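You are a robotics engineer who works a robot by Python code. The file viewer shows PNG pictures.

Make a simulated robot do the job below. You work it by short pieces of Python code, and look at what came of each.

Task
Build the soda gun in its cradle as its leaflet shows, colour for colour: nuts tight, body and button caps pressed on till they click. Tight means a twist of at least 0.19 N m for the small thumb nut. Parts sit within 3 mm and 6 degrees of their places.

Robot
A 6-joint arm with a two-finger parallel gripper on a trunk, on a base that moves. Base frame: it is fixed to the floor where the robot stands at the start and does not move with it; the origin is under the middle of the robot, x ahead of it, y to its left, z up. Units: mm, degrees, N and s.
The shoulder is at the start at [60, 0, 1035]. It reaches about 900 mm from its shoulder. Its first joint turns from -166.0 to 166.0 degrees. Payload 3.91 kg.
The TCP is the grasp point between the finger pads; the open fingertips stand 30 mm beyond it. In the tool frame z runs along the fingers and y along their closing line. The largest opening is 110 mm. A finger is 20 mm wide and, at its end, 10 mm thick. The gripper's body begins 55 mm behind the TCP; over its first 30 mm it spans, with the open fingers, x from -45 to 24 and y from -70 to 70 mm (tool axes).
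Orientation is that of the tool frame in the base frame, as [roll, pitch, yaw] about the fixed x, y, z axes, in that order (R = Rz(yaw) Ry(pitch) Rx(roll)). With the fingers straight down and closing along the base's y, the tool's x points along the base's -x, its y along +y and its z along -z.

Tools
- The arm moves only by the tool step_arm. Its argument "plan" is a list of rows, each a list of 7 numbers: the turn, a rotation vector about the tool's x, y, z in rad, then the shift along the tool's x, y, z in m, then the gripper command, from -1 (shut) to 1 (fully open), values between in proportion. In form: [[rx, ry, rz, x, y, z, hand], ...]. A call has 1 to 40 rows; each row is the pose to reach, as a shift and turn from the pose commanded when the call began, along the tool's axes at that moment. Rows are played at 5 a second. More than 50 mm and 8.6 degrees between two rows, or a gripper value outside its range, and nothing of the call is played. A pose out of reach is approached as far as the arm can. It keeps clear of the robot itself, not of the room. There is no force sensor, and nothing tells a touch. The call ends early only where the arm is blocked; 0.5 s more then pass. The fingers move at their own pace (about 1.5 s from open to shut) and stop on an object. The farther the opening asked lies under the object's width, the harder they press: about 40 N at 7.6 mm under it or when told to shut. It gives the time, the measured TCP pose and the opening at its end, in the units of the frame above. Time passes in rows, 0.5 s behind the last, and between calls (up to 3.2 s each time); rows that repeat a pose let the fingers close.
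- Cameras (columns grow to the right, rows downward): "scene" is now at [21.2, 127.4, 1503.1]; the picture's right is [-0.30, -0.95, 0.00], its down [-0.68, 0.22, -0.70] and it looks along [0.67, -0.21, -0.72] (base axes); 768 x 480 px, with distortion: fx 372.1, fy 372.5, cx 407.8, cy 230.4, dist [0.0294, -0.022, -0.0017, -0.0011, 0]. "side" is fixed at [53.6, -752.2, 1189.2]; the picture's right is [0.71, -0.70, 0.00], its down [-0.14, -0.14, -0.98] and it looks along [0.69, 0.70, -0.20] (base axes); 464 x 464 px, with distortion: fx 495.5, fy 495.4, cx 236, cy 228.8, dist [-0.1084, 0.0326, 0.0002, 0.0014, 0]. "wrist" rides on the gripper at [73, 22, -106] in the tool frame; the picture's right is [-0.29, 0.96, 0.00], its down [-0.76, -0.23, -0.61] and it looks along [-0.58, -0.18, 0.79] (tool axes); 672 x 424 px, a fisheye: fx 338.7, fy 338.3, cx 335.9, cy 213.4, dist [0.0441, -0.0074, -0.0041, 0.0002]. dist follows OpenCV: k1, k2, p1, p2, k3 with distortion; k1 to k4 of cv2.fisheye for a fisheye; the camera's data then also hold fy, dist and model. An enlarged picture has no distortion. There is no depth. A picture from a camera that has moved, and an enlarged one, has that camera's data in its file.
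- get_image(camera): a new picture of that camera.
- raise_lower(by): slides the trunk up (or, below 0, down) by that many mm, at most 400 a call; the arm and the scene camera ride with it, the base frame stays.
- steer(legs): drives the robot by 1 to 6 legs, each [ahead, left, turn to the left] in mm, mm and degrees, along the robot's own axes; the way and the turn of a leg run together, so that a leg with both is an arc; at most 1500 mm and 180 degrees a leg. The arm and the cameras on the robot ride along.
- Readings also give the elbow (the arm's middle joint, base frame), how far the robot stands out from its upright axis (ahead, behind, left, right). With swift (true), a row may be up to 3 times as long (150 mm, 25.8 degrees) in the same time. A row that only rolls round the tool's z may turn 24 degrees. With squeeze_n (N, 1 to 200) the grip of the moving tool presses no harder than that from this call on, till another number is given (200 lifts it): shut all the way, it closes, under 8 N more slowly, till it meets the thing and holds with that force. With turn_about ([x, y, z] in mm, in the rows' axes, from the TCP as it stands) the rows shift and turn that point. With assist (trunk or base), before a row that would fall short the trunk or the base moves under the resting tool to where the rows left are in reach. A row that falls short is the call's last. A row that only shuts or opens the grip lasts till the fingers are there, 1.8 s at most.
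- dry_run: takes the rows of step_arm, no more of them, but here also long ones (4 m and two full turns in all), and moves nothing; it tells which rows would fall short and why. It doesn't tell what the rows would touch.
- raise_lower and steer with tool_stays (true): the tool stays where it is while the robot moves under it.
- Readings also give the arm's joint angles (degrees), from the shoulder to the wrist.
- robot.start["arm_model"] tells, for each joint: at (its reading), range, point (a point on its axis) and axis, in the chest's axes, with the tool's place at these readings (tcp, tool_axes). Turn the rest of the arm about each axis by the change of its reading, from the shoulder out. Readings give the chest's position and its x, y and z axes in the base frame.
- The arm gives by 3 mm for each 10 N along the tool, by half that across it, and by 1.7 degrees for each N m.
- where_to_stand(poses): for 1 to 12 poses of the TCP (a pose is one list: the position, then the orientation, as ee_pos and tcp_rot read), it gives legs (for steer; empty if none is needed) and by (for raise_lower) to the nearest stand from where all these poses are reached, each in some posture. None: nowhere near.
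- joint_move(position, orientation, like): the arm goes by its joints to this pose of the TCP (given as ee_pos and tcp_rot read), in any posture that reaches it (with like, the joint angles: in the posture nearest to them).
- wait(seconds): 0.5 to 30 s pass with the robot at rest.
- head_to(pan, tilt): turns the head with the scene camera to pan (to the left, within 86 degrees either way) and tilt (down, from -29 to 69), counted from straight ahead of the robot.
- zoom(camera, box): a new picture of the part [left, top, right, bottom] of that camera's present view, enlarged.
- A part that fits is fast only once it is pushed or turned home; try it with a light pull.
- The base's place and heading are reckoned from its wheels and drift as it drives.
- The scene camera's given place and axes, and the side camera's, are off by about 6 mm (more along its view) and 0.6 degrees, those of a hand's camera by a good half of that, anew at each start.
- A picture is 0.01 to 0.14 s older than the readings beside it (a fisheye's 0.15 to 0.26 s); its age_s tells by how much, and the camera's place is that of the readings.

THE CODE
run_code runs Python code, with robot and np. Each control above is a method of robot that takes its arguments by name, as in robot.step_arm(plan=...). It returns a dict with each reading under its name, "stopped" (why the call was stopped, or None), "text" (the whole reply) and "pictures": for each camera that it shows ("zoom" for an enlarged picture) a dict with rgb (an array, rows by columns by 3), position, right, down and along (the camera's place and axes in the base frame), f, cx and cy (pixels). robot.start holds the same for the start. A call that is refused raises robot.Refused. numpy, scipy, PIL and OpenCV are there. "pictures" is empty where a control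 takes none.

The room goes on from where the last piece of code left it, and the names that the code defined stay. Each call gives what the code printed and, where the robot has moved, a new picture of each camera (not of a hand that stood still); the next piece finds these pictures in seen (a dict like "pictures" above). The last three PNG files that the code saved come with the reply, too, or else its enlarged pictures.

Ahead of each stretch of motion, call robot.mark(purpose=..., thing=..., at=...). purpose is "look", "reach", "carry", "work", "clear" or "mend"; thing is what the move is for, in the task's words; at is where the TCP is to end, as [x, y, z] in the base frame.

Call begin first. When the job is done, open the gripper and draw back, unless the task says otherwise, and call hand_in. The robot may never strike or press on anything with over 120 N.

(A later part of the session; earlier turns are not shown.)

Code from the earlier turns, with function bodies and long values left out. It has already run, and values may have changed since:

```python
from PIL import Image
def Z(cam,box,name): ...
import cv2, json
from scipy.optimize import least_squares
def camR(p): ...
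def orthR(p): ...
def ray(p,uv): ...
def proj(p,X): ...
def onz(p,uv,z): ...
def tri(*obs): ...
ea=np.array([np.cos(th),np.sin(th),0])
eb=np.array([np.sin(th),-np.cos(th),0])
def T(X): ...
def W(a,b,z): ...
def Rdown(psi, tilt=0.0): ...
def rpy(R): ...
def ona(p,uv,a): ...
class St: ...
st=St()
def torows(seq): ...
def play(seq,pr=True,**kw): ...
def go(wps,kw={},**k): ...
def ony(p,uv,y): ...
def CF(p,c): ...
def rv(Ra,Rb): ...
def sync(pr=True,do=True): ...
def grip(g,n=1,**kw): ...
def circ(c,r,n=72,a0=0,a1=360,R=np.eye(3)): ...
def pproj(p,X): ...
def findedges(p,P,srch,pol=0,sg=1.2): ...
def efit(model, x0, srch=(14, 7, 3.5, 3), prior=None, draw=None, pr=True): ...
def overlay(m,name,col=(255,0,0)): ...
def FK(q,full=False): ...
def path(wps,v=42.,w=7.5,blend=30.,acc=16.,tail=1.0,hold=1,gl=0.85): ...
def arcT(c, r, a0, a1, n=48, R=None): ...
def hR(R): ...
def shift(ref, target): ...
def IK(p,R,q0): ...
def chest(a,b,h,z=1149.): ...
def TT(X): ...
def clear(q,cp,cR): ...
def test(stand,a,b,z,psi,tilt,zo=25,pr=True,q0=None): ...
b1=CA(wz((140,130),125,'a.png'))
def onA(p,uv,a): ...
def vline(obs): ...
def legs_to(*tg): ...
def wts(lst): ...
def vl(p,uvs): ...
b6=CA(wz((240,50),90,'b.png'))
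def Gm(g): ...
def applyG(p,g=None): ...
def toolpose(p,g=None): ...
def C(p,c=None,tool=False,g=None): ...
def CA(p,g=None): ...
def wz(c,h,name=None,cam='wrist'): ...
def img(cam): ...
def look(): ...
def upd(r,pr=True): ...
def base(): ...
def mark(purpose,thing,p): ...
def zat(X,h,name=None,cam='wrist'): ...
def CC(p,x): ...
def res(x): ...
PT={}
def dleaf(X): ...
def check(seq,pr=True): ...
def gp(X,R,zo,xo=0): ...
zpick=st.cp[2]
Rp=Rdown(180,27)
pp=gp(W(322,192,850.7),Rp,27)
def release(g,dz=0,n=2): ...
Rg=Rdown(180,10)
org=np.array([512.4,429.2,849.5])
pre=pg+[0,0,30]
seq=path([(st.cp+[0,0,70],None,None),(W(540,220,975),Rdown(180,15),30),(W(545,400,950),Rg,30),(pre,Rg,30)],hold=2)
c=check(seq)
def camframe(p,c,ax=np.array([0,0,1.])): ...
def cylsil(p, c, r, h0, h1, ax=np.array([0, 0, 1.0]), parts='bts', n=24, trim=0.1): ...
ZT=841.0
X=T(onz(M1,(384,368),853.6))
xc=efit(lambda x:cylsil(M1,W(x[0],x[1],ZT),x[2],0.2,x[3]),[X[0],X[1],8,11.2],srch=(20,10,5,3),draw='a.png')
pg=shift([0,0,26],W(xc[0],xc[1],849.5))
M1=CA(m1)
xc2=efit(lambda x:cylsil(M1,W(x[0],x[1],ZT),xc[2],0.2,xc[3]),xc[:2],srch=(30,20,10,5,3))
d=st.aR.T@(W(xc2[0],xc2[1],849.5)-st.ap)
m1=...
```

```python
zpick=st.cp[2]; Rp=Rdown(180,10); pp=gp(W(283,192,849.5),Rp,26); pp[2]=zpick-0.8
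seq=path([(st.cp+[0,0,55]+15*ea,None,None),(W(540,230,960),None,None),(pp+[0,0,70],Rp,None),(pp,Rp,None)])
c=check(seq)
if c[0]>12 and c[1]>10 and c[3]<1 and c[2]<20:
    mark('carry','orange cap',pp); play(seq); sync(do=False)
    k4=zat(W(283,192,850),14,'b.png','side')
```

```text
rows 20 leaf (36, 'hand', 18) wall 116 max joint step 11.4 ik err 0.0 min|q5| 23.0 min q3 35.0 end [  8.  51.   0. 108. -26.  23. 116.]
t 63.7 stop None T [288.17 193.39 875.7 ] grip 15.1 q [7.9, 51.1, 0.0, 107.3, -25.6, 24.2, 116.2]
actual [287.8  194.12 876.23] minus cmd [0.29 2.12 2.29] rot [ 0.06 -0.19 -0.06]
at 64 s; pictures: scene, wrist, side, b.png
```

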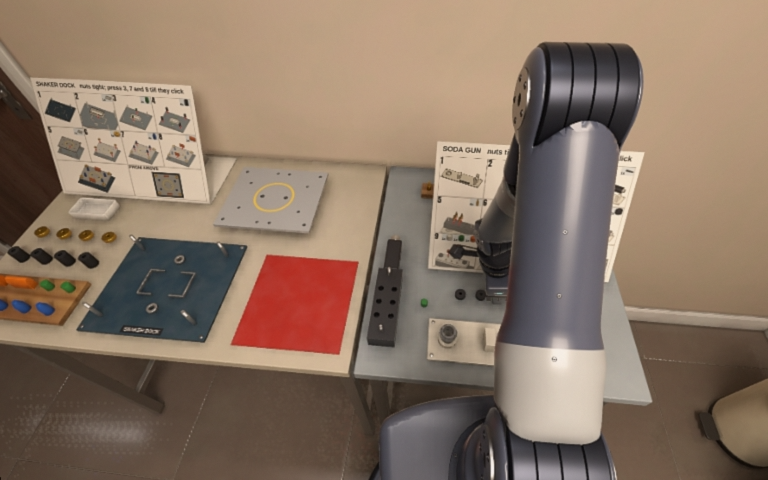

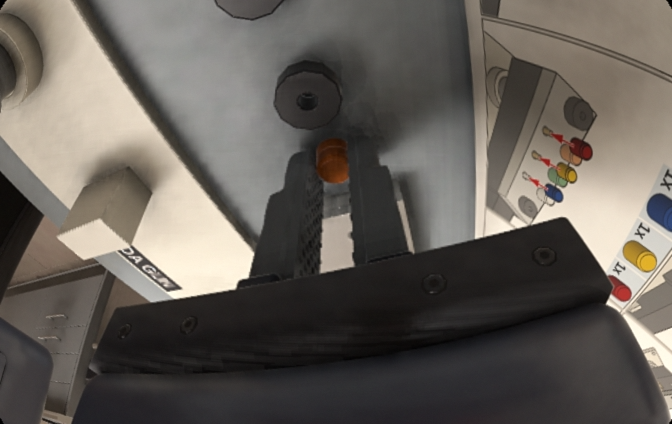

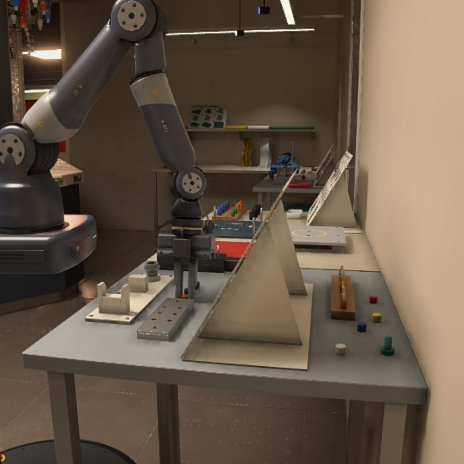

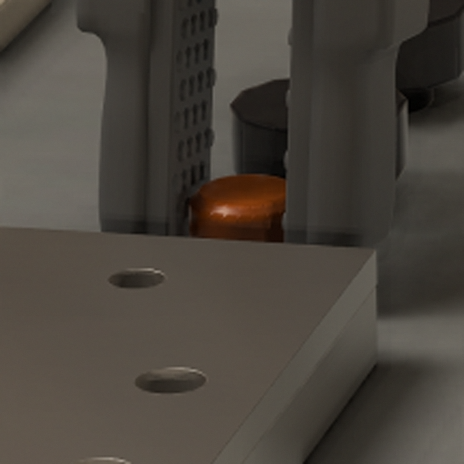

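```python
play([(st.cp+[0,0,-0.3],st.cR,28)],pr=False)
mark('reach','body',W(529.5,172,882))
Rg=Rdown(90.5); pg=W(529.5,172,882)
seq=path([(st.cp+[0,0,75],None,32),(W(480,170,975),Rdown(110,0),70),(pg+[0,0,65],Rg,78)],hold=2)
c=check(seq)
if c[0]>12 and c[1]>10 and c[3]<1 and c[2]<20:
    play(seq); sync(do=False)
    m1=zat(W(529.5,130,877),95,'a.png')
    fa=wz((585,263),17,'b.png','scene')
```

```text
rows 21 leaf (24, 'tip', 0) wall 352 max joint step 6.4 ik err 0.0 min|q5| 24.0 min q3 100.0 end [-23.  43.   0. 100.  -0.  37.  34.]
t 68.7 stop None T [529.42 171.39 946.8 ] grip 77.4 q [-22.9, 42.4, 0.0, 100.2, -0.5, 37.2, 34.3]
actual [532.39 172.09 947.08] minus cmd [2.89 0.09 0.08] rot [-0.23 -0.24 -0.24]
at 69 s; pictures: scene, wrist, side, a.png, b.png
```

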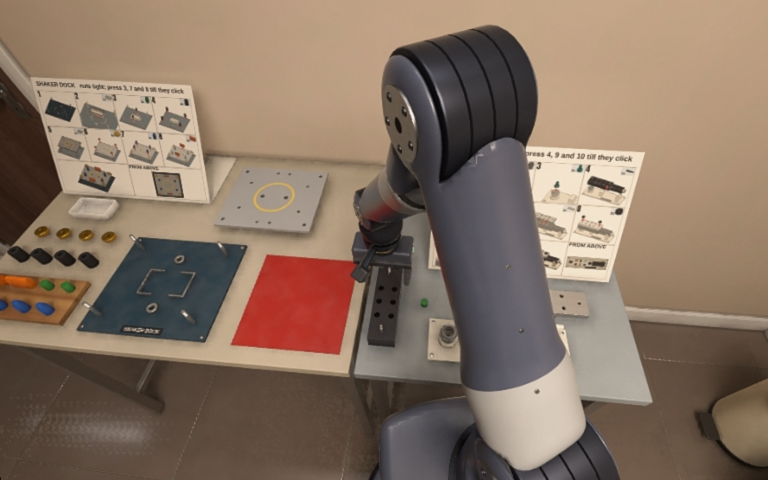

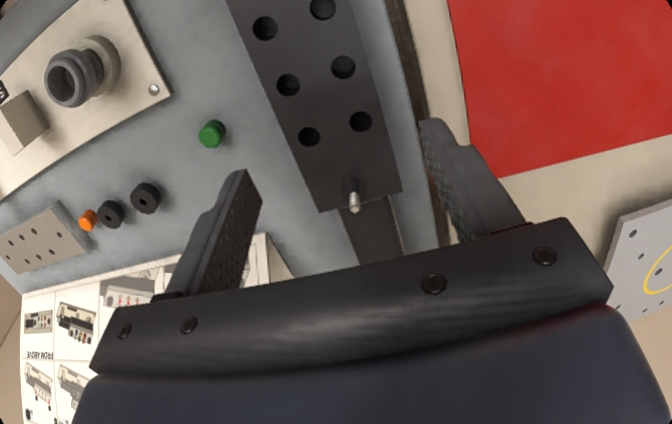

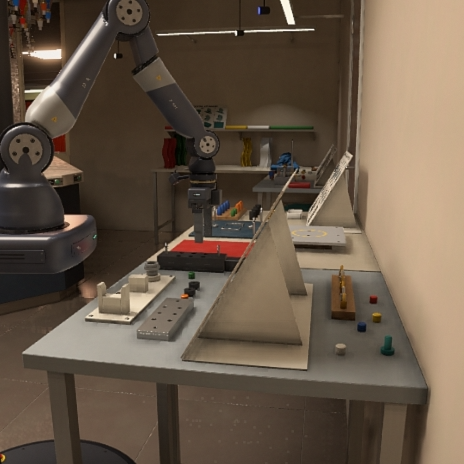

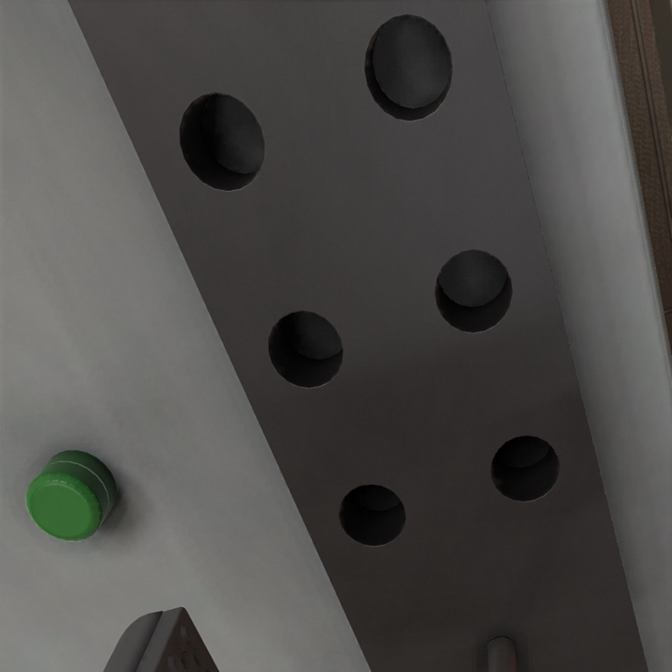

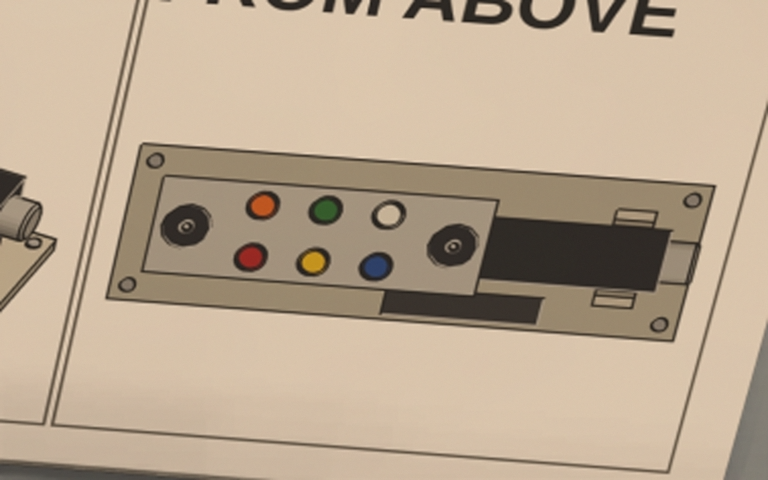

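```python
def bodyF(x):
    # x: a,b,z of top centre, heading of head->handle direction (table deg)
    u=np.cos(np.radians(x[3]))*ea+np.sin(np.radians(x[3]))*eb; return W(*x[:3]),np.c_[u,np.cross([0,0,1],u),[0,0,1]]
def holes(c,Rb,px=32,py=15): return [c+Rb@np.array([i*px,j*py,0]) for i in(-1,0,1) for j in(-1,1)]
M1=CA(m1)
X=T(onz(M1,(390,320),876.7)); print(X)
def mb(x):
    c,Rb=bodyF(x); return [(M1,circ(h,x[4],32),0) for h in holes(c,Rb,x[5],15)]
xb=efit(mb,[X[0],X[1],876.7,90,6.5,32],srch=(15,8,4,3),draw='a.png')
c,Rb=bodyF(xb)
for uv in [(70,0),(370,668),(488,5),(648,668)]: print(Rb.T@(onz(M1,uv,xb[2])-c))
Hh=cv2.getPerspectiveTransform(np.float32([(155.5,160),(127,284.5),(692.5,200),(659,324.5)]),np.float32([(0,35.5),(0,-35.5),(270,35.5),(270,-35.5)]))
pp_=np.float32([[(186.5,226),(453.5,246),(262,206),(325,210),(388,215),(250,257),(313,262),(376,267),(163,176),(143,271),(498,200),(476,294),(671,230),(657,291),(699,244),(617,209),(657,212),(593,305),(633,308),(142,143),(106,297),(715,185),(674,341)]])
print(cv2.perspectiveTransform(pp_,Hh)[0])
m5=wz((75,85),75,'b.png')
```

```text
[531.61 141.97 876.7 ]
fit [530.74 142.81 873.5   89.42   6.3   32.06] med res 0.28 n 192 / 192
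[-54.3 -27.6   0. ]
[ 64.61 -27.86   0.  ]
[-35.56  28.21   0.  ]
[82.83 28.18  0.  ]
[[ 22.96  -0.04]
 [157.97  -0.05]
 [ 58.15  14.31]
 [ 89.87  14.7 ]
 [121.69  14.54]
 [ 58.21 -14.78]
 [ 90.17 -14.93]
 [122.11 -15.09]
 [  5.54  26.91]
 [  6.45 -27.19]
 [174.21  27.46]
 [175.18 -26.06]
 [263.39  17.95]
 [264.55 -16.73]
 [279.04  11.32]
 [234.03  27.39]
 [254.12  27.38]
 [234.69 -27.3 ]
 [254.92 -27.3 ]
 [ -8.61  44.38]
 [ -9.09 -43.47]
 [279.06  44.73]
 [279.65 -44.18]]
at 69 s; pictures: a.png, b.png
```

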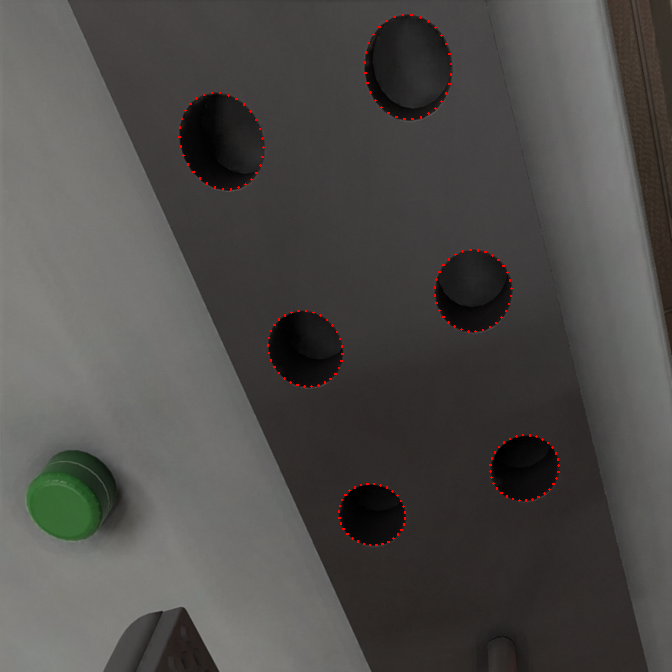

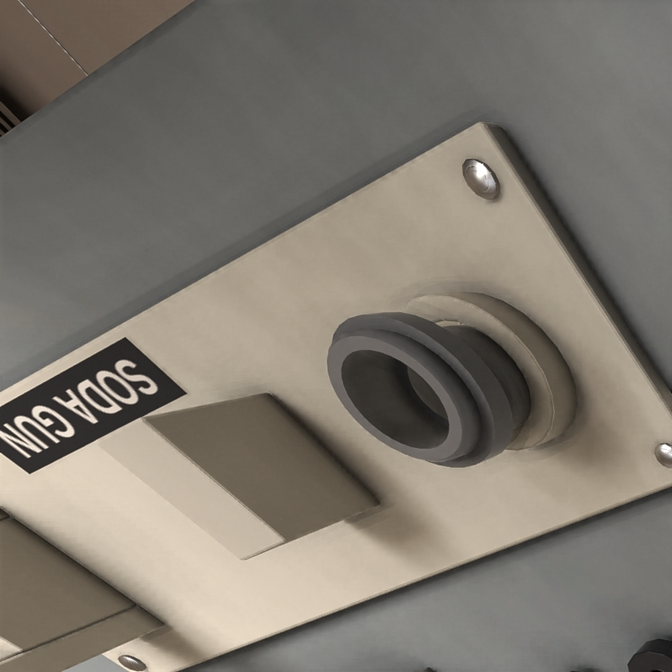

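```python
c,Rb=bodyF(xb); tgt=c+Rb[:,0]*29; tgt[2]=881
dR=Rdown(xb[3])@st.aR.T
go([(shift([0,0,0],tgt),dR@st.cR,72)],hold=0)
look(); m1=zat(c,95); M1=CA(m1)
xb2=efit(lambda x:[(M1,circ(h,6.23,32),0) for h in holes(*bodyF(x),31.7,14.85)],[xb[0],xb[1],875.4,xb[3]],srch=(25,15,8,4,3),draw='a.png')
print('in tool',st.aR.T@(bodyF(xb2)[0]-st.ap))
d=st.aR.T@(bodyF(xb2)[0]-st.ap)
if abs(d[1])<4:
    grip(0,squeeze_n=60); zpick=st.cp[2]
    mark('carry','body',W(55,85,881))
    go([(st.cp+[0,0,30],None,None)],hold=0); sync(do=False)
    k4=wz((200,250),50,'b.png','side')
```

```text
t 70.5 stop None T [528.48 173.78 881.3 ] grip 73.1 q [-22.5, 52.2, 0.0, 99.2, 0.1, 28.7, 32.0]
fit [528.58 141.94 874.17  89.48] med res 0.35 n 161 / 192
in tool [30.76  0.57  6.08]
t 71.6 stop None T [528.65 172.31 882.1 ] grip 56.0 q [-22.2, 52.1, 0.0, 99.3, 0.8, 28.6, 31.2]
t 73.1 stop None T [526.09 171.26 911.4 ] grip 56.0 q [-22.2, 47.4, 0.0, 100.3, 0.7, 32.3, 31.3]
actual [527.22 172.23 912.41] minus cmd [-0.93  0.51  1.49] rot [-0.01  0.08 -0.22]
at 73 s; pictures: scene, wrist, side, a.png, b.png
```

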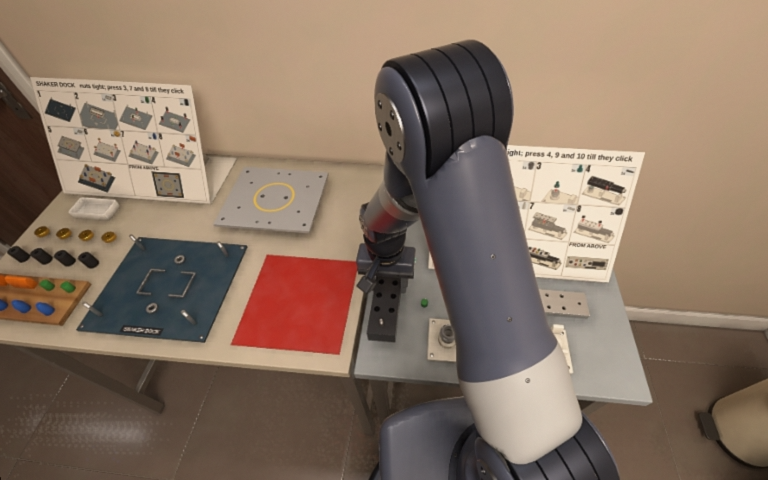

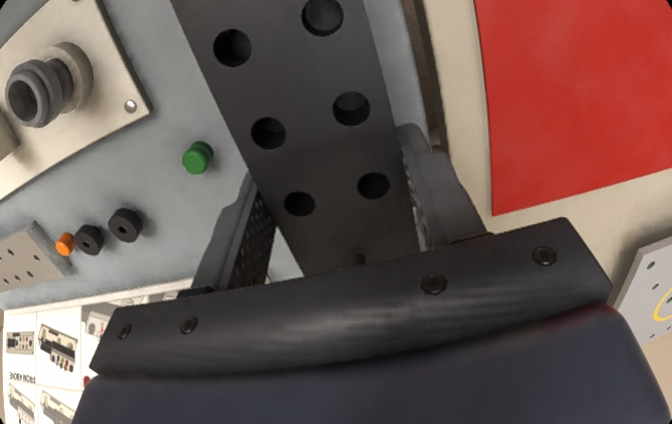

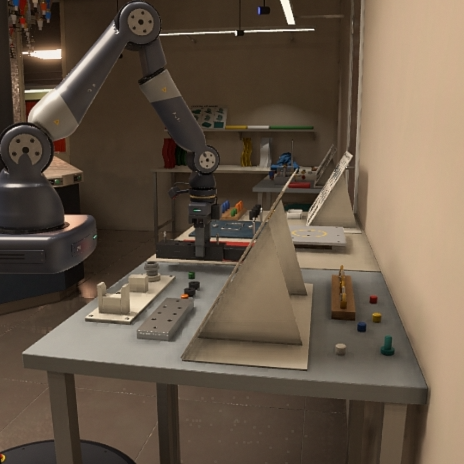

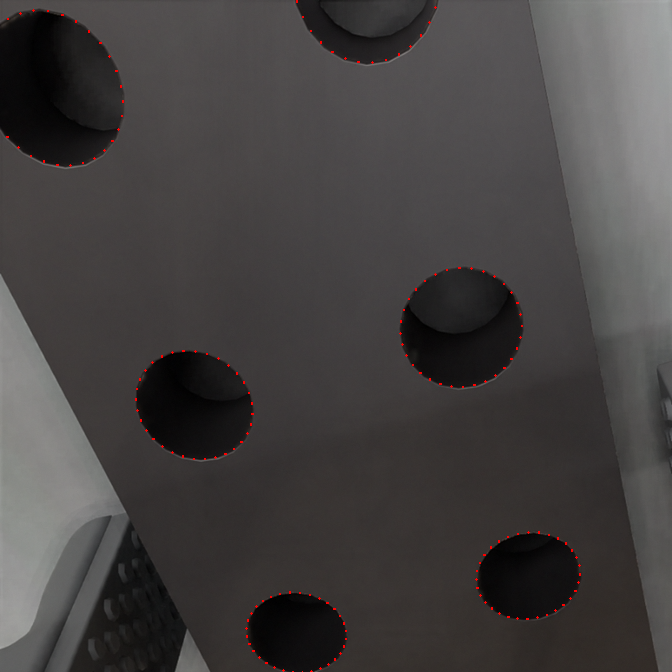

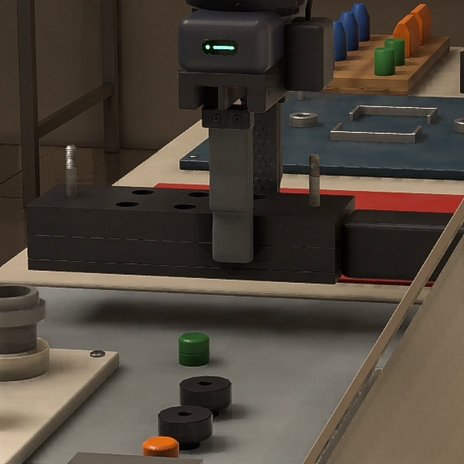

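```python
ih=[wz((300,125),110),wz((275,45),45),wz((335,195),55)]
Rp=Rdown(90)@Rdown(xb[3]).T@st.cR
pp=W(55,87,zpick-0.8)
seq=path([(W(520,135,968),None,None),(W(75,128,968),Rp,None),(W(55,100,930),None,None),(W(55,87,905),None,None),(pp,None,None)],blend=20)
c=check(seq)
if c[0]>12 and c[1]>10 and c[3]<1 and c[2]<20:
    play(seq); sync(do=False)
    k4=zat(W(55,100,860),70,'b.png','side')
```

```text
rows 21 leaf (102, 'hand', 0) wall 404 max joint step 7.8 ik err 0.0 min|q5| 23.0 min q3 101.0 end [ 56.  50.   0. 108.   0.  23. -46.]
t 78.3 stop None T [ 54.8   86.62 881.1 ] grip 56.0 q [55.4, 49.4, 0.0, 107.9, -0.1, 23.0, -45.1]
actual [ 55.64  87.33 882.31] minus cmd [0.64 0.33 2.2 ] rot [ 0.02 -0.03 -0.04]
at 78 s; pictures: scene, wrist, side, b.png
```

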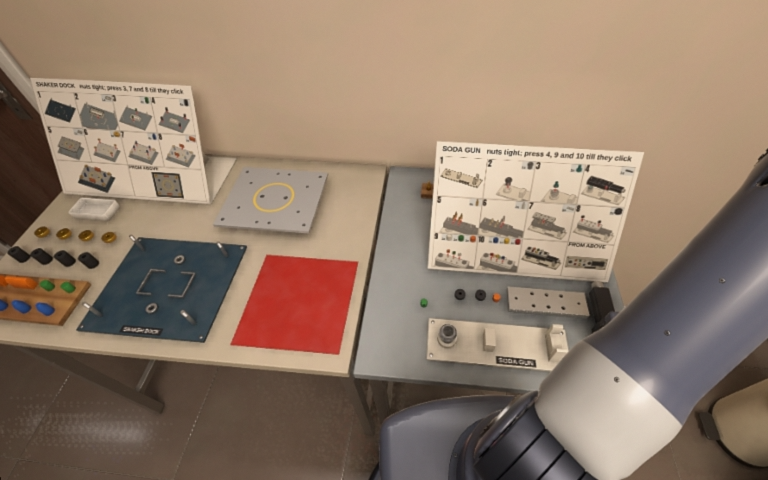

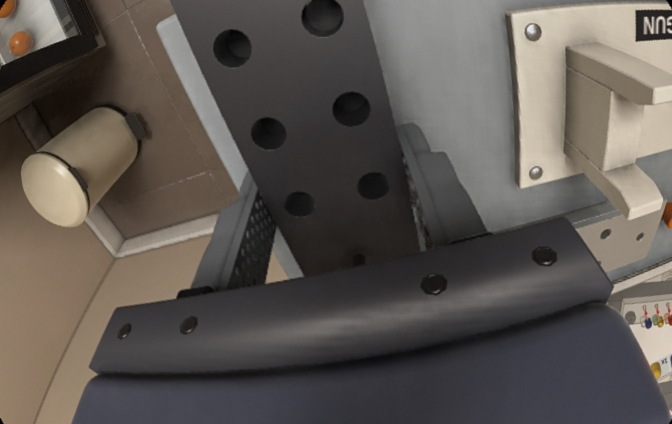

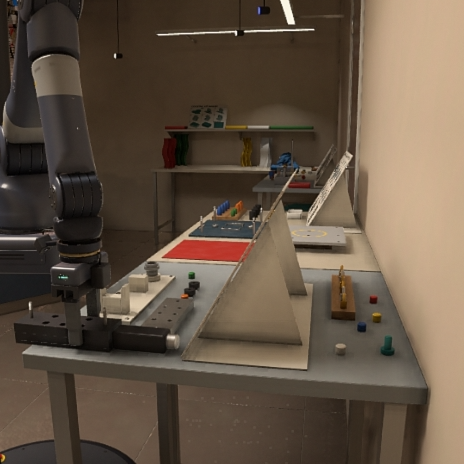

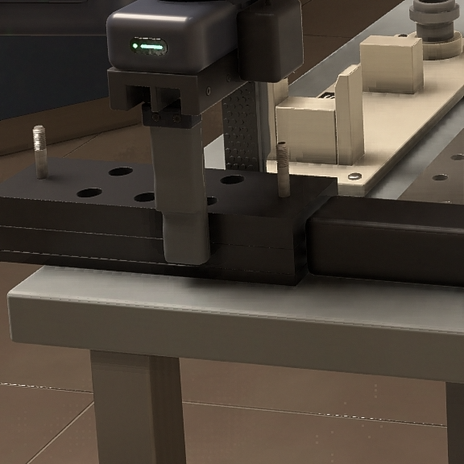

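```python
fk=wz((590,112),105,'a.png'); bn=wz((110,110),110,'b.png')
lfA=wz((535,215),62,'c.png','scene')
lf4=wz((608,185),18,None,'scene'); lf11=wz((541,259),17,None,'scene'); lf5=wz((458,222),20,None,'scene'); lf6=wz((502,222),20,None,'scene')
```

```text
at 78 s; pictures: a.png, b.png, c.png
```

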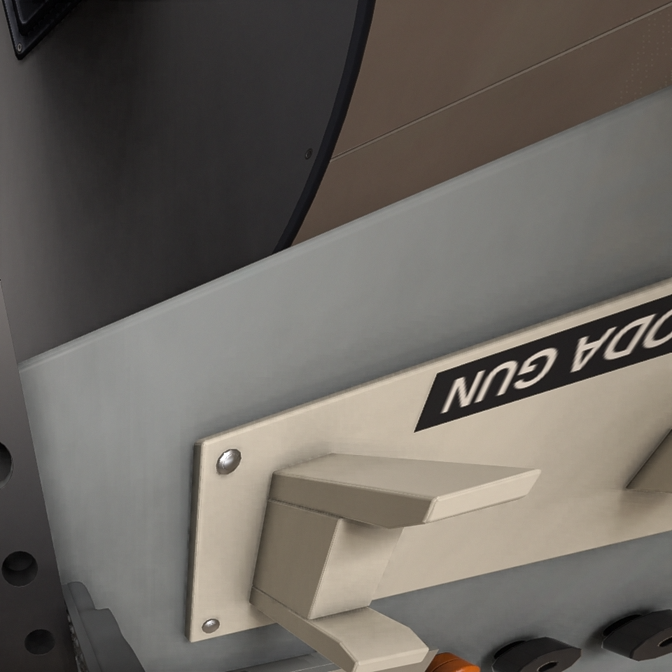

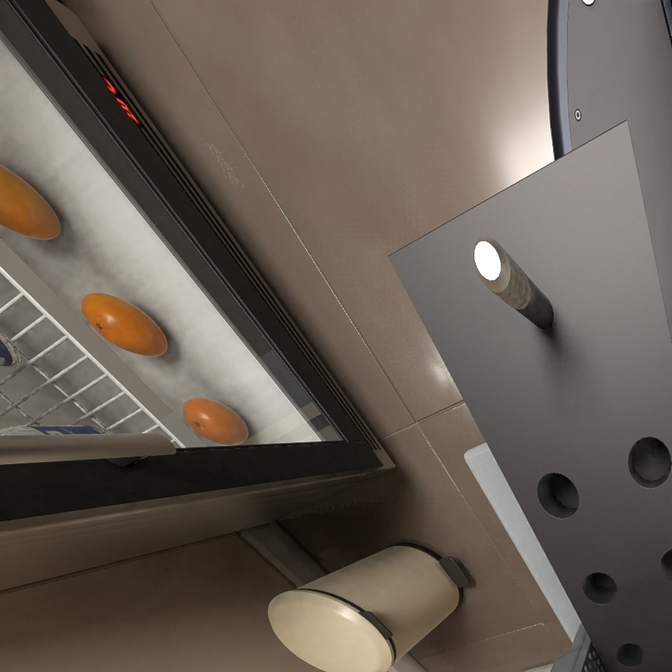

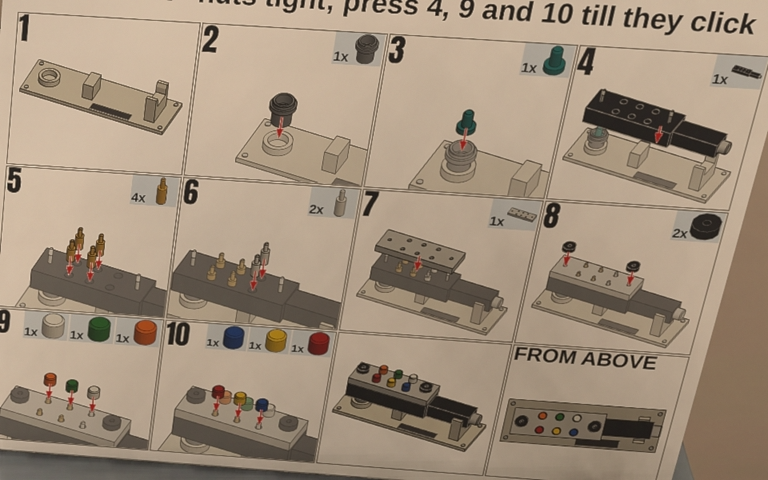

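```python
o=Image.new('RGB',(1536,960))
for i,p in enumerate((lf4,lf11,lf5,lf6)): o.paste(Image.fromarray(p['rgb']),(768*(i%2),480*(i//2)))
o.save('a.png')
```

```text
at 78 s; pictures: a.png
```

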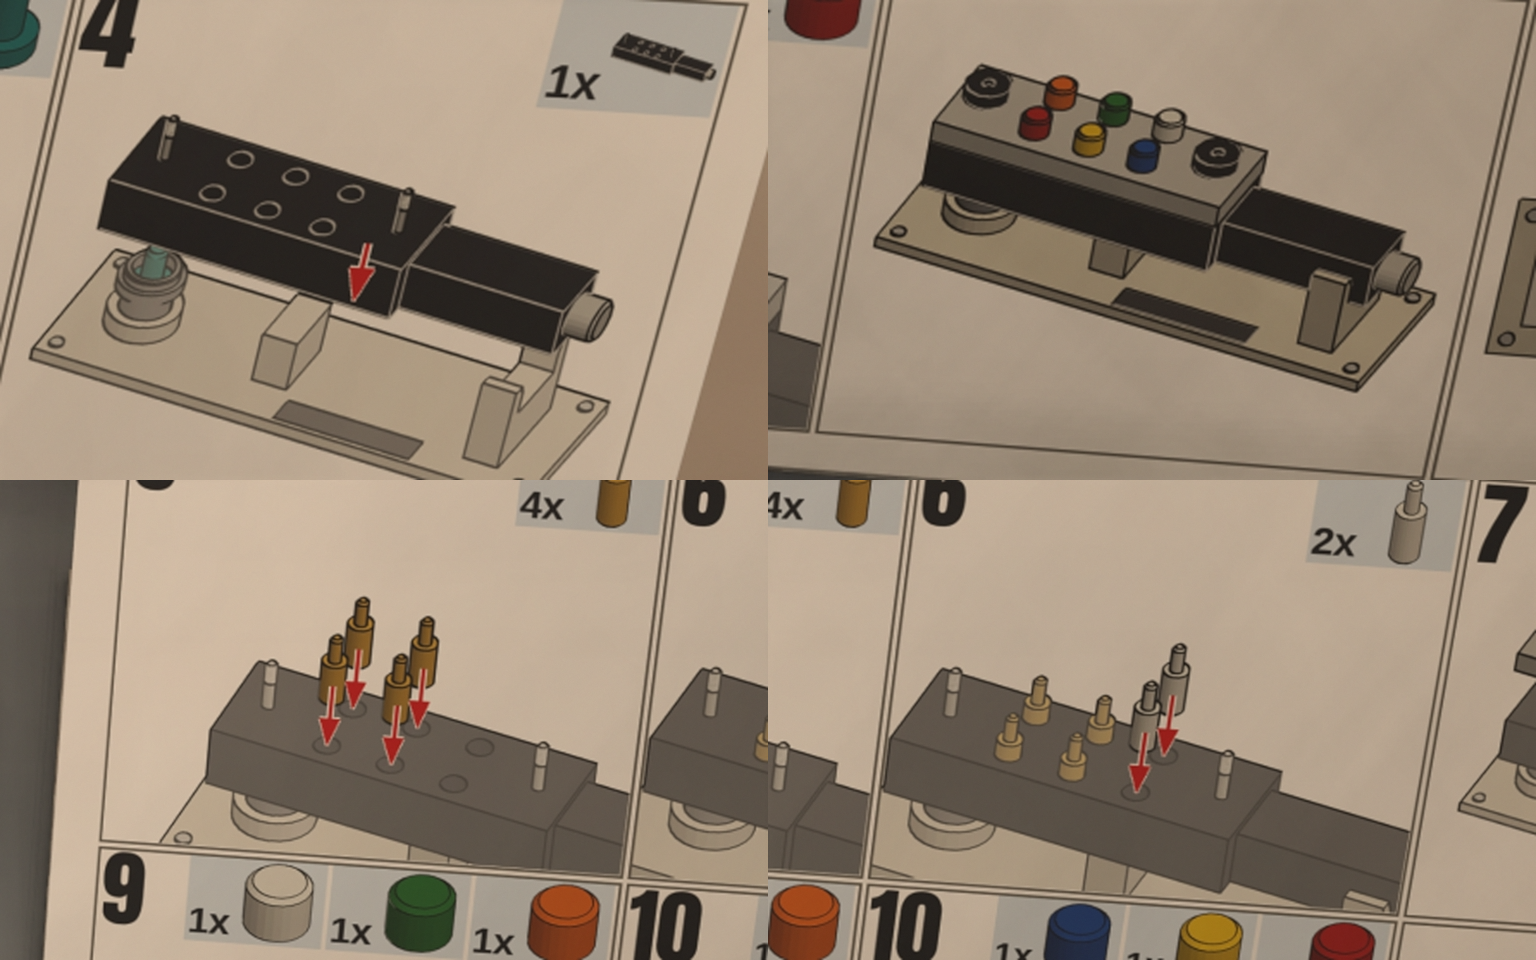

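```python
BN=CA(bn); print('fridge corner',T(onz(BN,(397,467),0)),T(onz(BN,(385,467),40)),'pedal',T(onz(BN,(455,557),20)),T(onz(BN,(471,580),20)))
print('handle',vline([(BN,(5,450)),(BN,(165,445)),(b1,(175,315))]))
def simlegs(cur,L):
    out=[]; a,b,h=cur
    for l in L:
        for i in range(40):
            hm=np.radians(h-l[2]/80); a+=(l[0]*np.cos(hm)+l[1]*np.sin(hm))/40; b+=(l[0]*np.sin(hm)-l[1]*np.cos(hm))/40; h-=l[2]/40; out.append((a,b,h))
    return np.array(out)
def gaps(P):
    leg=np.hypot(np.maximum(0,np.maximum(7.5-P[:,0],P[:,0]-38)),np.maximum(0,np.maximum(35-P[:,1],P[:,1]-612)))-296
    fr=np.hypot(P[:,0]+579,np.maximum(0,P[:,1]+100))-296
    return leg.min().round(1),fr.min().round(1)
L=legs_to((50,-350,48),(-232,-255,15)); print(L,gaps(simlegs(base(),L)))
seq=None
play([(st.cp,st.cR,74)],pr=False)
mark('clear','body',W(236,120,1200))
seq=path([(st.cp+[0,0,80],None,None),(W(236,120,1200),Rdown(65,-15),36)],hold=0,tail=0); c=check(seq)
if c[0]>12 and c[1]>10 and c[3]<1 and c[2]<20:
    play(seq); sync(do=False)
    mark('reach','diffuser',W(110,576,888))
    r=robot.steer(legs=L); st.G=[st.G[0].copy()]; upd(r); print(base()); sync()
```

```text
fridge corner [-629.84  -98.55    0.  ] [-630.62 -102.6    40.  ] pedal [-629.53  146.14   20.  ] [-630.31  223.63   20.  ]
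handle (array([-201.04,  -55.69,    0.  ]), array([-0.25,  0.26, -0.  ]))
[[-223.7, -168.6, 31.7], [-193.5, -231.5, 33.0]] (np.float64(70.0), np.float64(51.0))
rows 13 leaf (157, 'hand', 0) wall 403 max joint step 7.4 ik err 0.0 min|q5| 24.0 min q3 97.0 end [ 19.   8.   0.  97.  -8.  88. -32.]
t 82.4 stop None T [ 237.43  120.62 1202.1 ] grip 35.9 q [18.6, 8.0, 0.0, 96.7, -8.4, 87.8, -32.1]
actual [ 238.77  120.87 1201.97] minus cmd [2.77 0.87 1.97] rot [-0.04 -0.34  0.14]
t 86.1 stop None T [  61.42  -44.87 1202.2 ] grip 35.9 q [18.6, 8.1, 0.0, 96.6, -8.4, 87.9, -32.1]
[-224.52 -252.29   15.5 ]
actual [  60.47  -46.97 1202.07] minus cmd [-175.53 -166.97    2.07] rot [-0.14 -0.14 64.29]
at 86 s; pictures: scene, wrist, side
```

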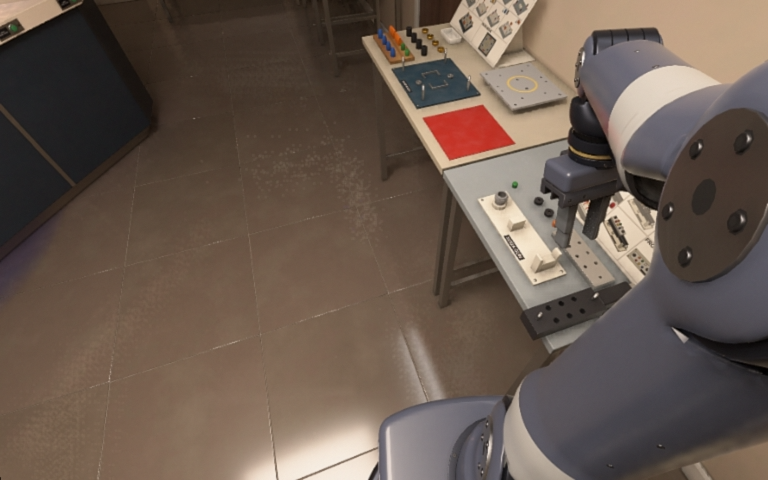

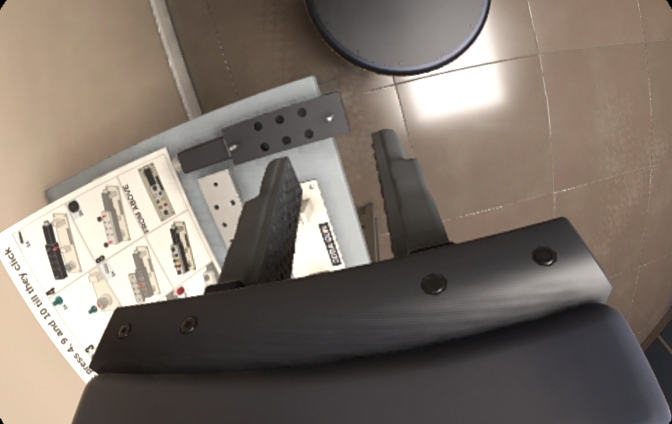

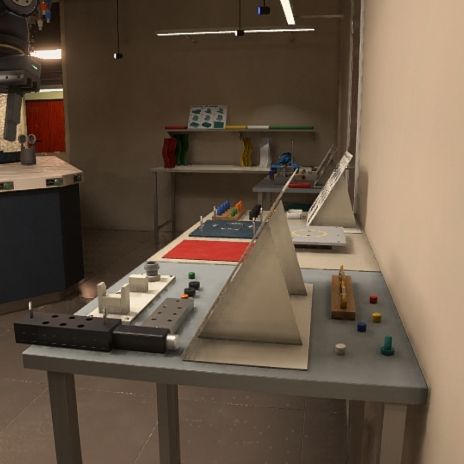

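```python
q1=wz((530,245),62,'a.png','scene'); q2=wz((265,150),85,'b.png')
Q1=CA(q1)
for k in ('scr1','scr2','scr3','scr4','nozP','green','pR','pL'): print(k,pproj(Q1,W(*PT[k]))[0],pproj(CA(q2),W(*PT[k]))[0])
```

```text
scr1 [513.03 339.66] [370.5  544.55]
scr2 [410.87 374.53] [526.63 503.18]
scr3 [201.93  67.11] [701.36 990.27]
scr4 [289.77  40.97] [ 568.4  1016.88]
nozP [279.03  45.45] [ 608.06 1012.78]
green [328.48   1.31] [ 501.45 1069.77]
pR [661.37 359.43] [174.3  494.98]
pL [525.93 193.45] [301.31 760.5 ]
at 86 s; pictures: a.png, b.png
```

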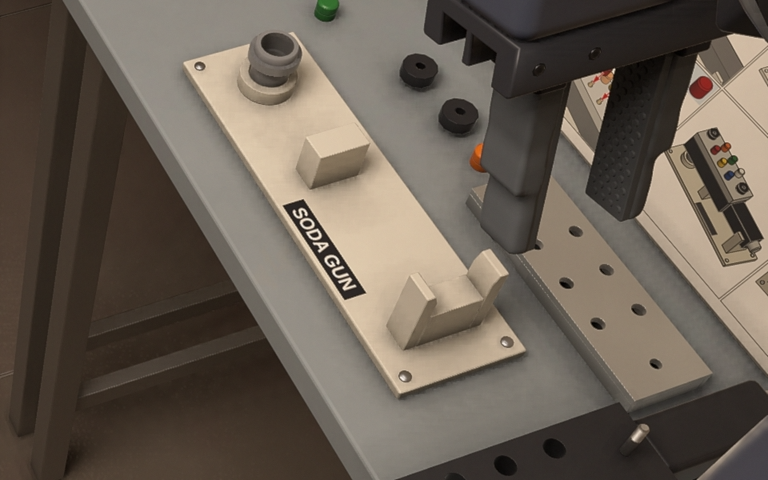

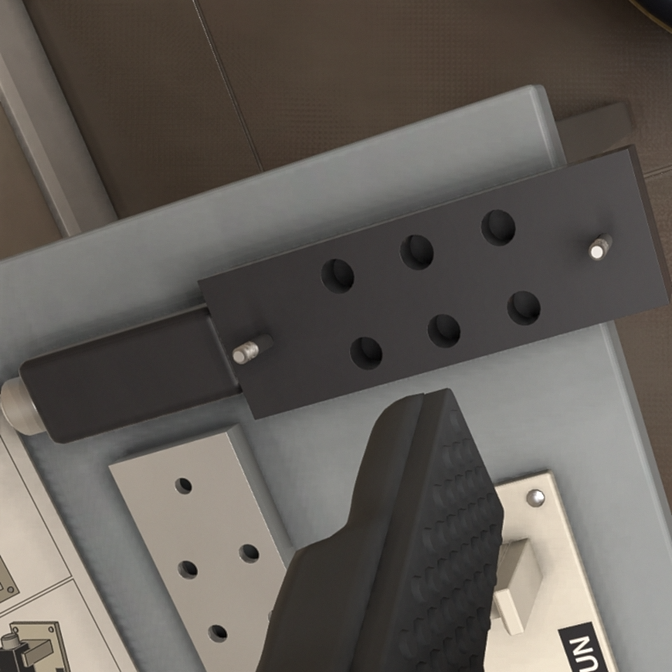

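```python
def regist(ob,setit=True):
    def f(g): return np.concatenate([(pproj(CA(p,g),W(*PT[k]))[0]-uv)*np.linalg.norm(W(*PT[k])-p['position'])/p['f'] for p,k,uv in ob])
    s=least_squares(f,st.G[0],loss='soft_l1'); print('G',s.x,'res mm',np.round(s.fun,1))
    if setit: st.G[0]=s.x; upd(st.r,False); sync(False)
    return s.x
o1=[(q1,'scr1',(507,342)),(q1,'scr2',(405,377)),(q1,'scr3',(199,66)),(q1,'nozP',(274,46)),(q1,'pR',(656,363)),(q1,'pn1',(597,323)),(q1,'pn2',(566,283)),(q1,'pf1',(639,310)),(q1,'pf2',(606,269)),(q1,'pf3',(575,231))]
o2=[(q2,'scr2',(536,497)),(q2,'pR',(183,486)),(q2,'pn1',(249,553)),(q2,'pf1',(187,569)),(q2,'pf2',(217,633))]
regist(o2,False); regist(o1); print(base())
q3=wz((385,70),70,'a.png'); q4=wz((400,40),100,'b.png')
```

```text
G [9.24 1.13 0.6 ] res mm [ 0.2  0.1 -0.2 -0.3 -0.1 -0.1  0.   0.1  0.1  0.2]
G [7.15 1.09 0.44] res mm [ 0.2  0.1 -0.4 -0.4 -0.1  1.2  1.3  0.3 -0.2 -0.1  0.3  0.  -0.1 -0.  -0.5 -0.6 -0.1  0.  -0.   0.1]
[-227.05 -244.97   15.06]
at 86 s; pictures: a.png, b.png
```

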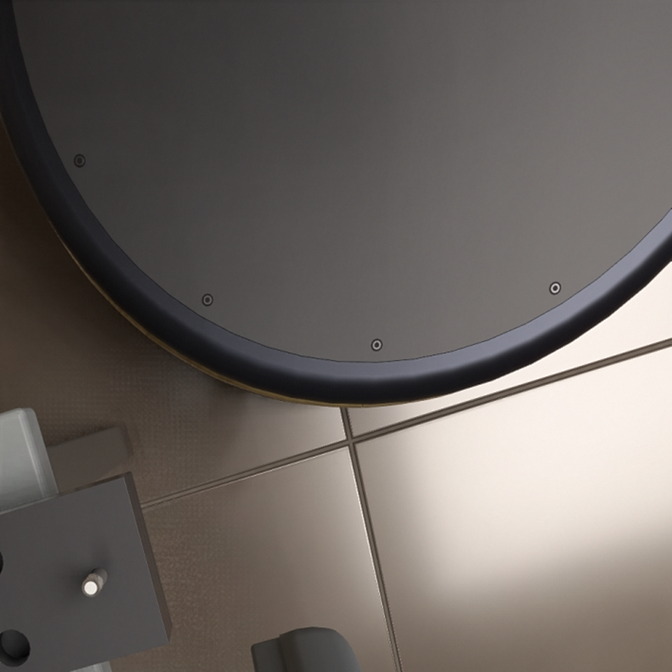

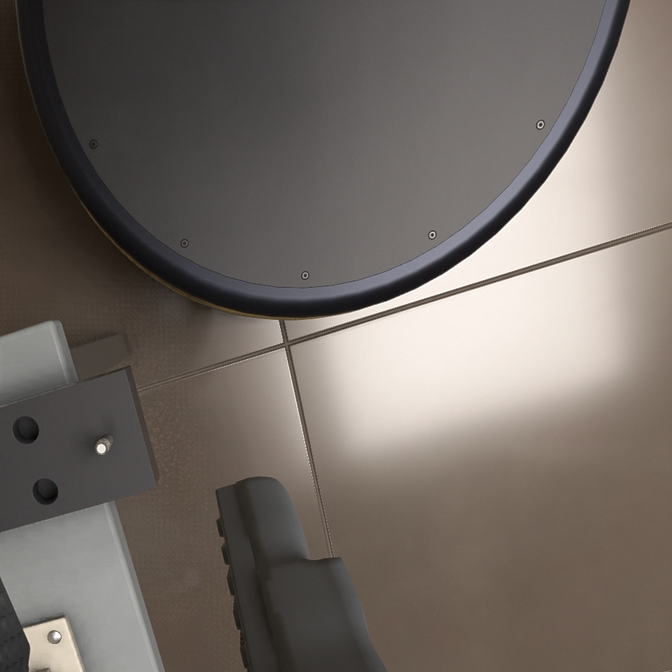

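```python
Q3=CA(q3); Q4=CA(q4); print(T(Q3['position']))
for z in (200,230,250,270):
    P=np.array([T(onz(Q4,uv,z))[:2] for uv in [(93,144),(185,243),(305,275),(432,235),(540,124)]])
    s=least_squares(lambda x:np.linalg.norm(P-x[:2],axis=1)-x[2],[-230,-240,250]); print(z,s.x,s.fun.round(1))
for z in (100,150,200):
    P=np.array([T(onz(Q3,uv,z))[:2] for uv in [(55,230),(110,305),(200,370),(280,397),(360,406),(450,394),(520,370),(600,326),(668,268)]])
    s=least_squares(lambda x:np.linalg.norm(P-x[:2],axis=1)-x[2],[-230,-240,296]); print('rim',z,s.x,s.fun.round(1))
print('leg',T(onz(Q3,(122,426),0)),T(onz(Q3,(132,455),0)),'tab',T(onz(Q3,(32,410),841)))
B6=CA(dict(b6,cam='wrist')) if False else None
```

```text
[  17.33  -63.55 1316.92]
200 [-240.83 -259.57  265.05] [ 0.2 -0.3 -0.   0.4 -0.2]
230 [-233.9  -254.3   257.93] [ 0.2 -0.3 -0.   0.4 -0.2]
250 [-229.28 -250.79  253.19] [ 0.2 -0.3 -0.   0.3 -0.2]
270 [-224.66 -247.28  248.44] [ 0.2 -0.3 -0.   0.3 -0.2]
rim 100 [-257.74 -272.49  330.1 ] [-2.2  2.   1.8 -0.2 -0.5 -1.3 -1.   0.7  0.7]
rim 150 [-246.43 -263.9   316.54] [-2.1  1.9  1.7 -0.2 -0.5 -1.2 -0.9  0.6  0.7]
rim 200 [-235.13 -255.32  302.97] [-2.   1.8  1.7 -0.2 -0.5 -1.2 -0.9  0.6  0.7]
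leg [15.01 32.03  0.  ] [42.58 30.02  0.  ] tab [  2.77  -0.47 841.  ]
at 86 s; pictures: none, as the robot has not moved
```

```python
L=legs_to((-270,-97,15.06)); print(L)
r=robot.steer(legs=L); st.G=[st.G[0].copy()]; upd(r); print(base()); sync()
q3=zat(W(0,20,100),45,'a.png'); q4=wz((345,60),110,'b.png')
```

```text
[[-3.0, -154.1, -0.0]]
t 87.8 stop None T [  17.02  112.54 1201.3 ] grip 35.9 q [18.6, 8.1, 0.0, 96.5, -8.4, 87.9, -32.1]
[-270.43  -92.96   15.29]
actual [  15.35  111.61 1201.43] minus cmd [-44.18 153.49  -0.64] rot [ 0.    0.08 -0.32]
at 88 s; pictures: scene, wrist, side, a.png, b.png
```

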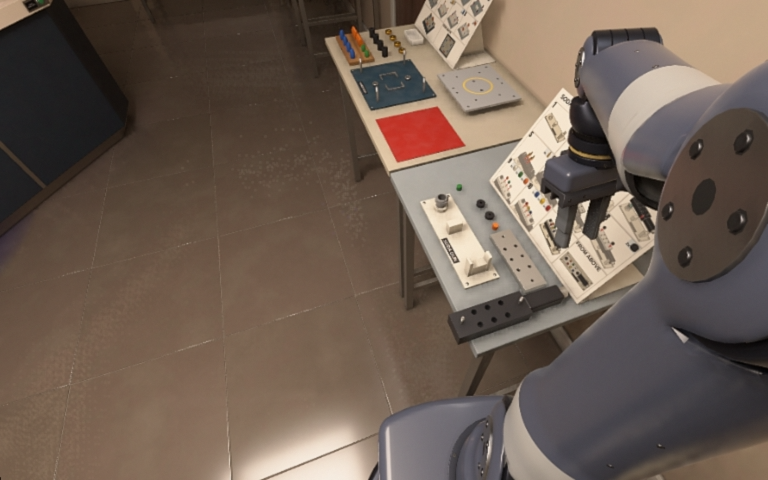

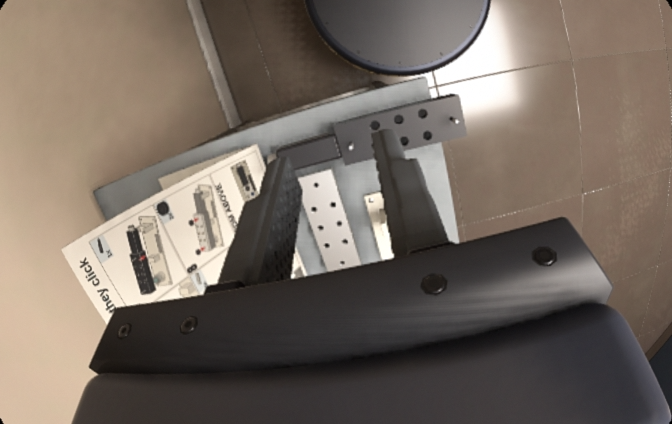

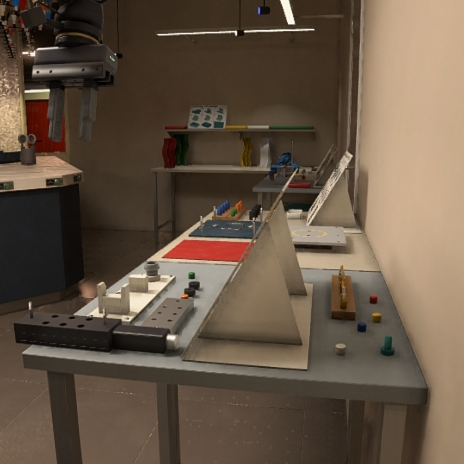

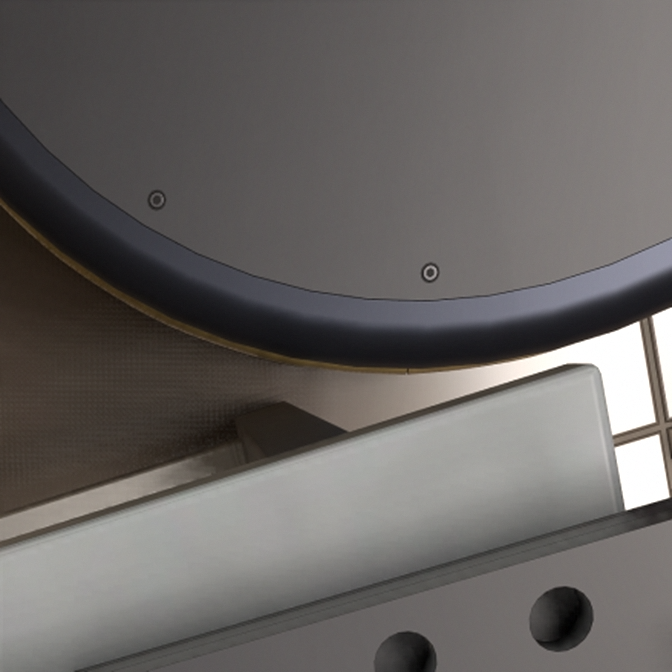

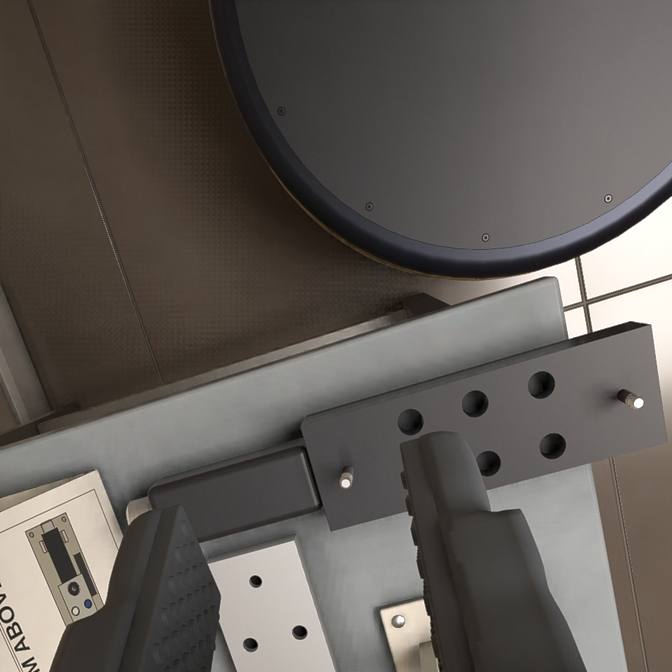

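```python
def rimgap(q,leg_uv,rim_uvs):
    Q=CA(q); lg=T(onz(Q,leg_uv,0))[:2]; print('cam',T(Q['position']),'leg',lg,'base',base())
    for z in (120,170,220):
        P=np.array([T(onz(Q,uv,z))[:2] for uv in rim_uvs])
        s=least_squares(lambda x:np.linalg.norm(P-x[:2],axis=1)-296,base()[:2]); 
        s2=least_squares(lambda x:np.linalg.norm(P-x[:2],axis=1)-x[2],np.r_[base()[:2],296])
        print(z,'centre',s.x,'gap',round(np.linalg.norm(lg-s.x)-296,1),'free r',s2.x,round(np.linalg.norm(lg-s2.x[:2])-s2.x[2],1))
rimgap(q3,(284,401),[(0,207),(60,262),(130,310),(200,343),(280,364),(350,373),(410,374),(480,366),(550,351),(620,329)])
print(T(onz(CA(q3),(234,417),0)),T(onz(CA(q3),(100,487),200)))
regist([(q4,'scr2',(399,621)),(q4,'pR',(255,581)),(q4,'pn1',(300,632)),(q4,'pf1',(251,645))],False); print(st.G)
```

```text
cam [ -26.9    89.7  1316.22] leg [16.1  35.93] base [-270.43  -92.96   15.29]
120 centre [-267.68  -98.2 ] gap 17.9 free r [-278.73 -103.75  307.59] 18.6
170 centre [-269.4   -96.26] gap 18.6 free r [-268.2   -95.66  294.74] 18.5
220 centre [-271.06  -94.3 ] gap 19.3 free r [-257.68  -87.57  281.88] 18.5
[16.17 66.08  0.  ] [ 22.19 142.85 200.  ]
G [  9.19 -26.88   7.85] res mm [70.6 -0.4  1.6  0.3 -2.5  2.7 -3.7 -1. ]
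[array([7.15, 1.09, 0.44])]
at 88 s; pictures: none, as the robot has not moved
```

```python
b0=base(); p1=b0[:2]+195*np.array([np.cos(np.radians(99.2)),np.sin(np.radians(99.2))])
L=legs_to((p1[0],p1[1],b0[2]),(-301,275,b0[2])); print(L)
r=robot.steer(legs=L); st.G=[st.G[0].copy()]; upd(r); print(base()); sync()
```

```text
[[20.7, -193.9, -0.0], [46.9, -169.1, -0.0]]
t 90.5 stop None T [ -16.48  477.65 1202.1 ] grip 35.9 q [18.5, 8.1, 0.0, 96.5, -8.3, 87.9, -32.1]
[-302.38  270.43   15.58]
actual [ -15.76  478.85 1201.71] minus cmd [-31.1  367.24   0.28] rot [-0.05 -0.06 -0.27]
at 91 s; pictures: scene, wrist, side
```

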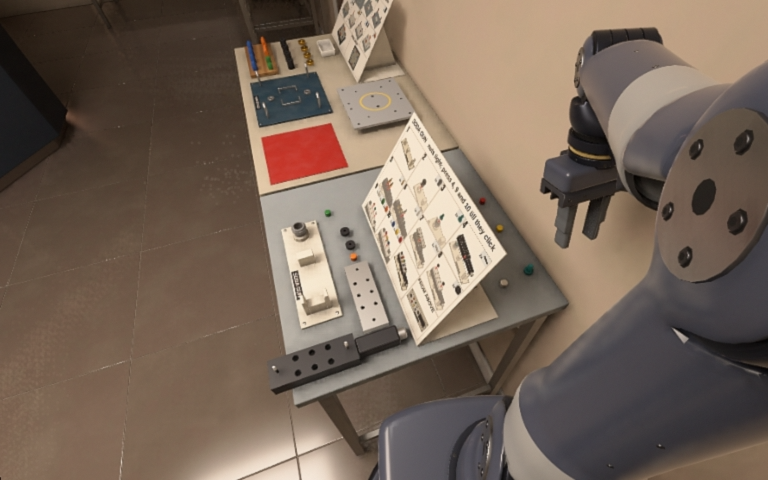

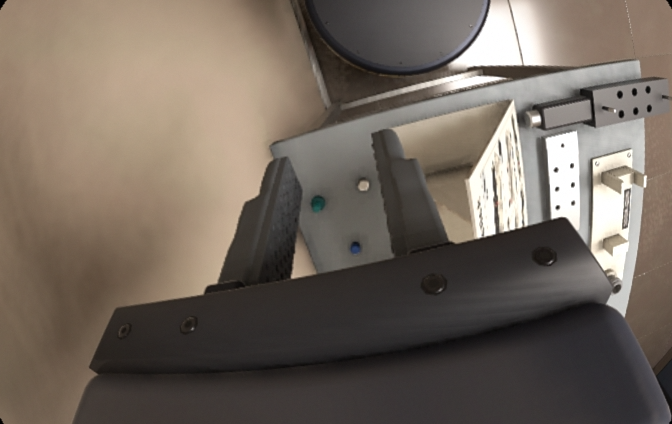

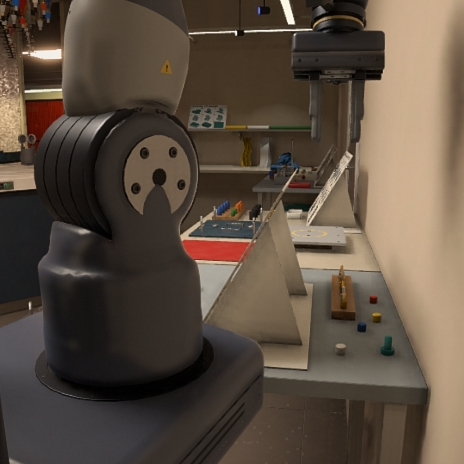

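```python
u1=wz((330,275),65,'a.png','scene'); u2=wz((335,205),62,'b.png'); u3=wz((600,170),72,'c.png')
u4=wz((505,245),50,None,'scene'); u5=wz((365,320),40,None,'side')
```

```text
at 91 s; pictures: a.png, b.png, c.png
```

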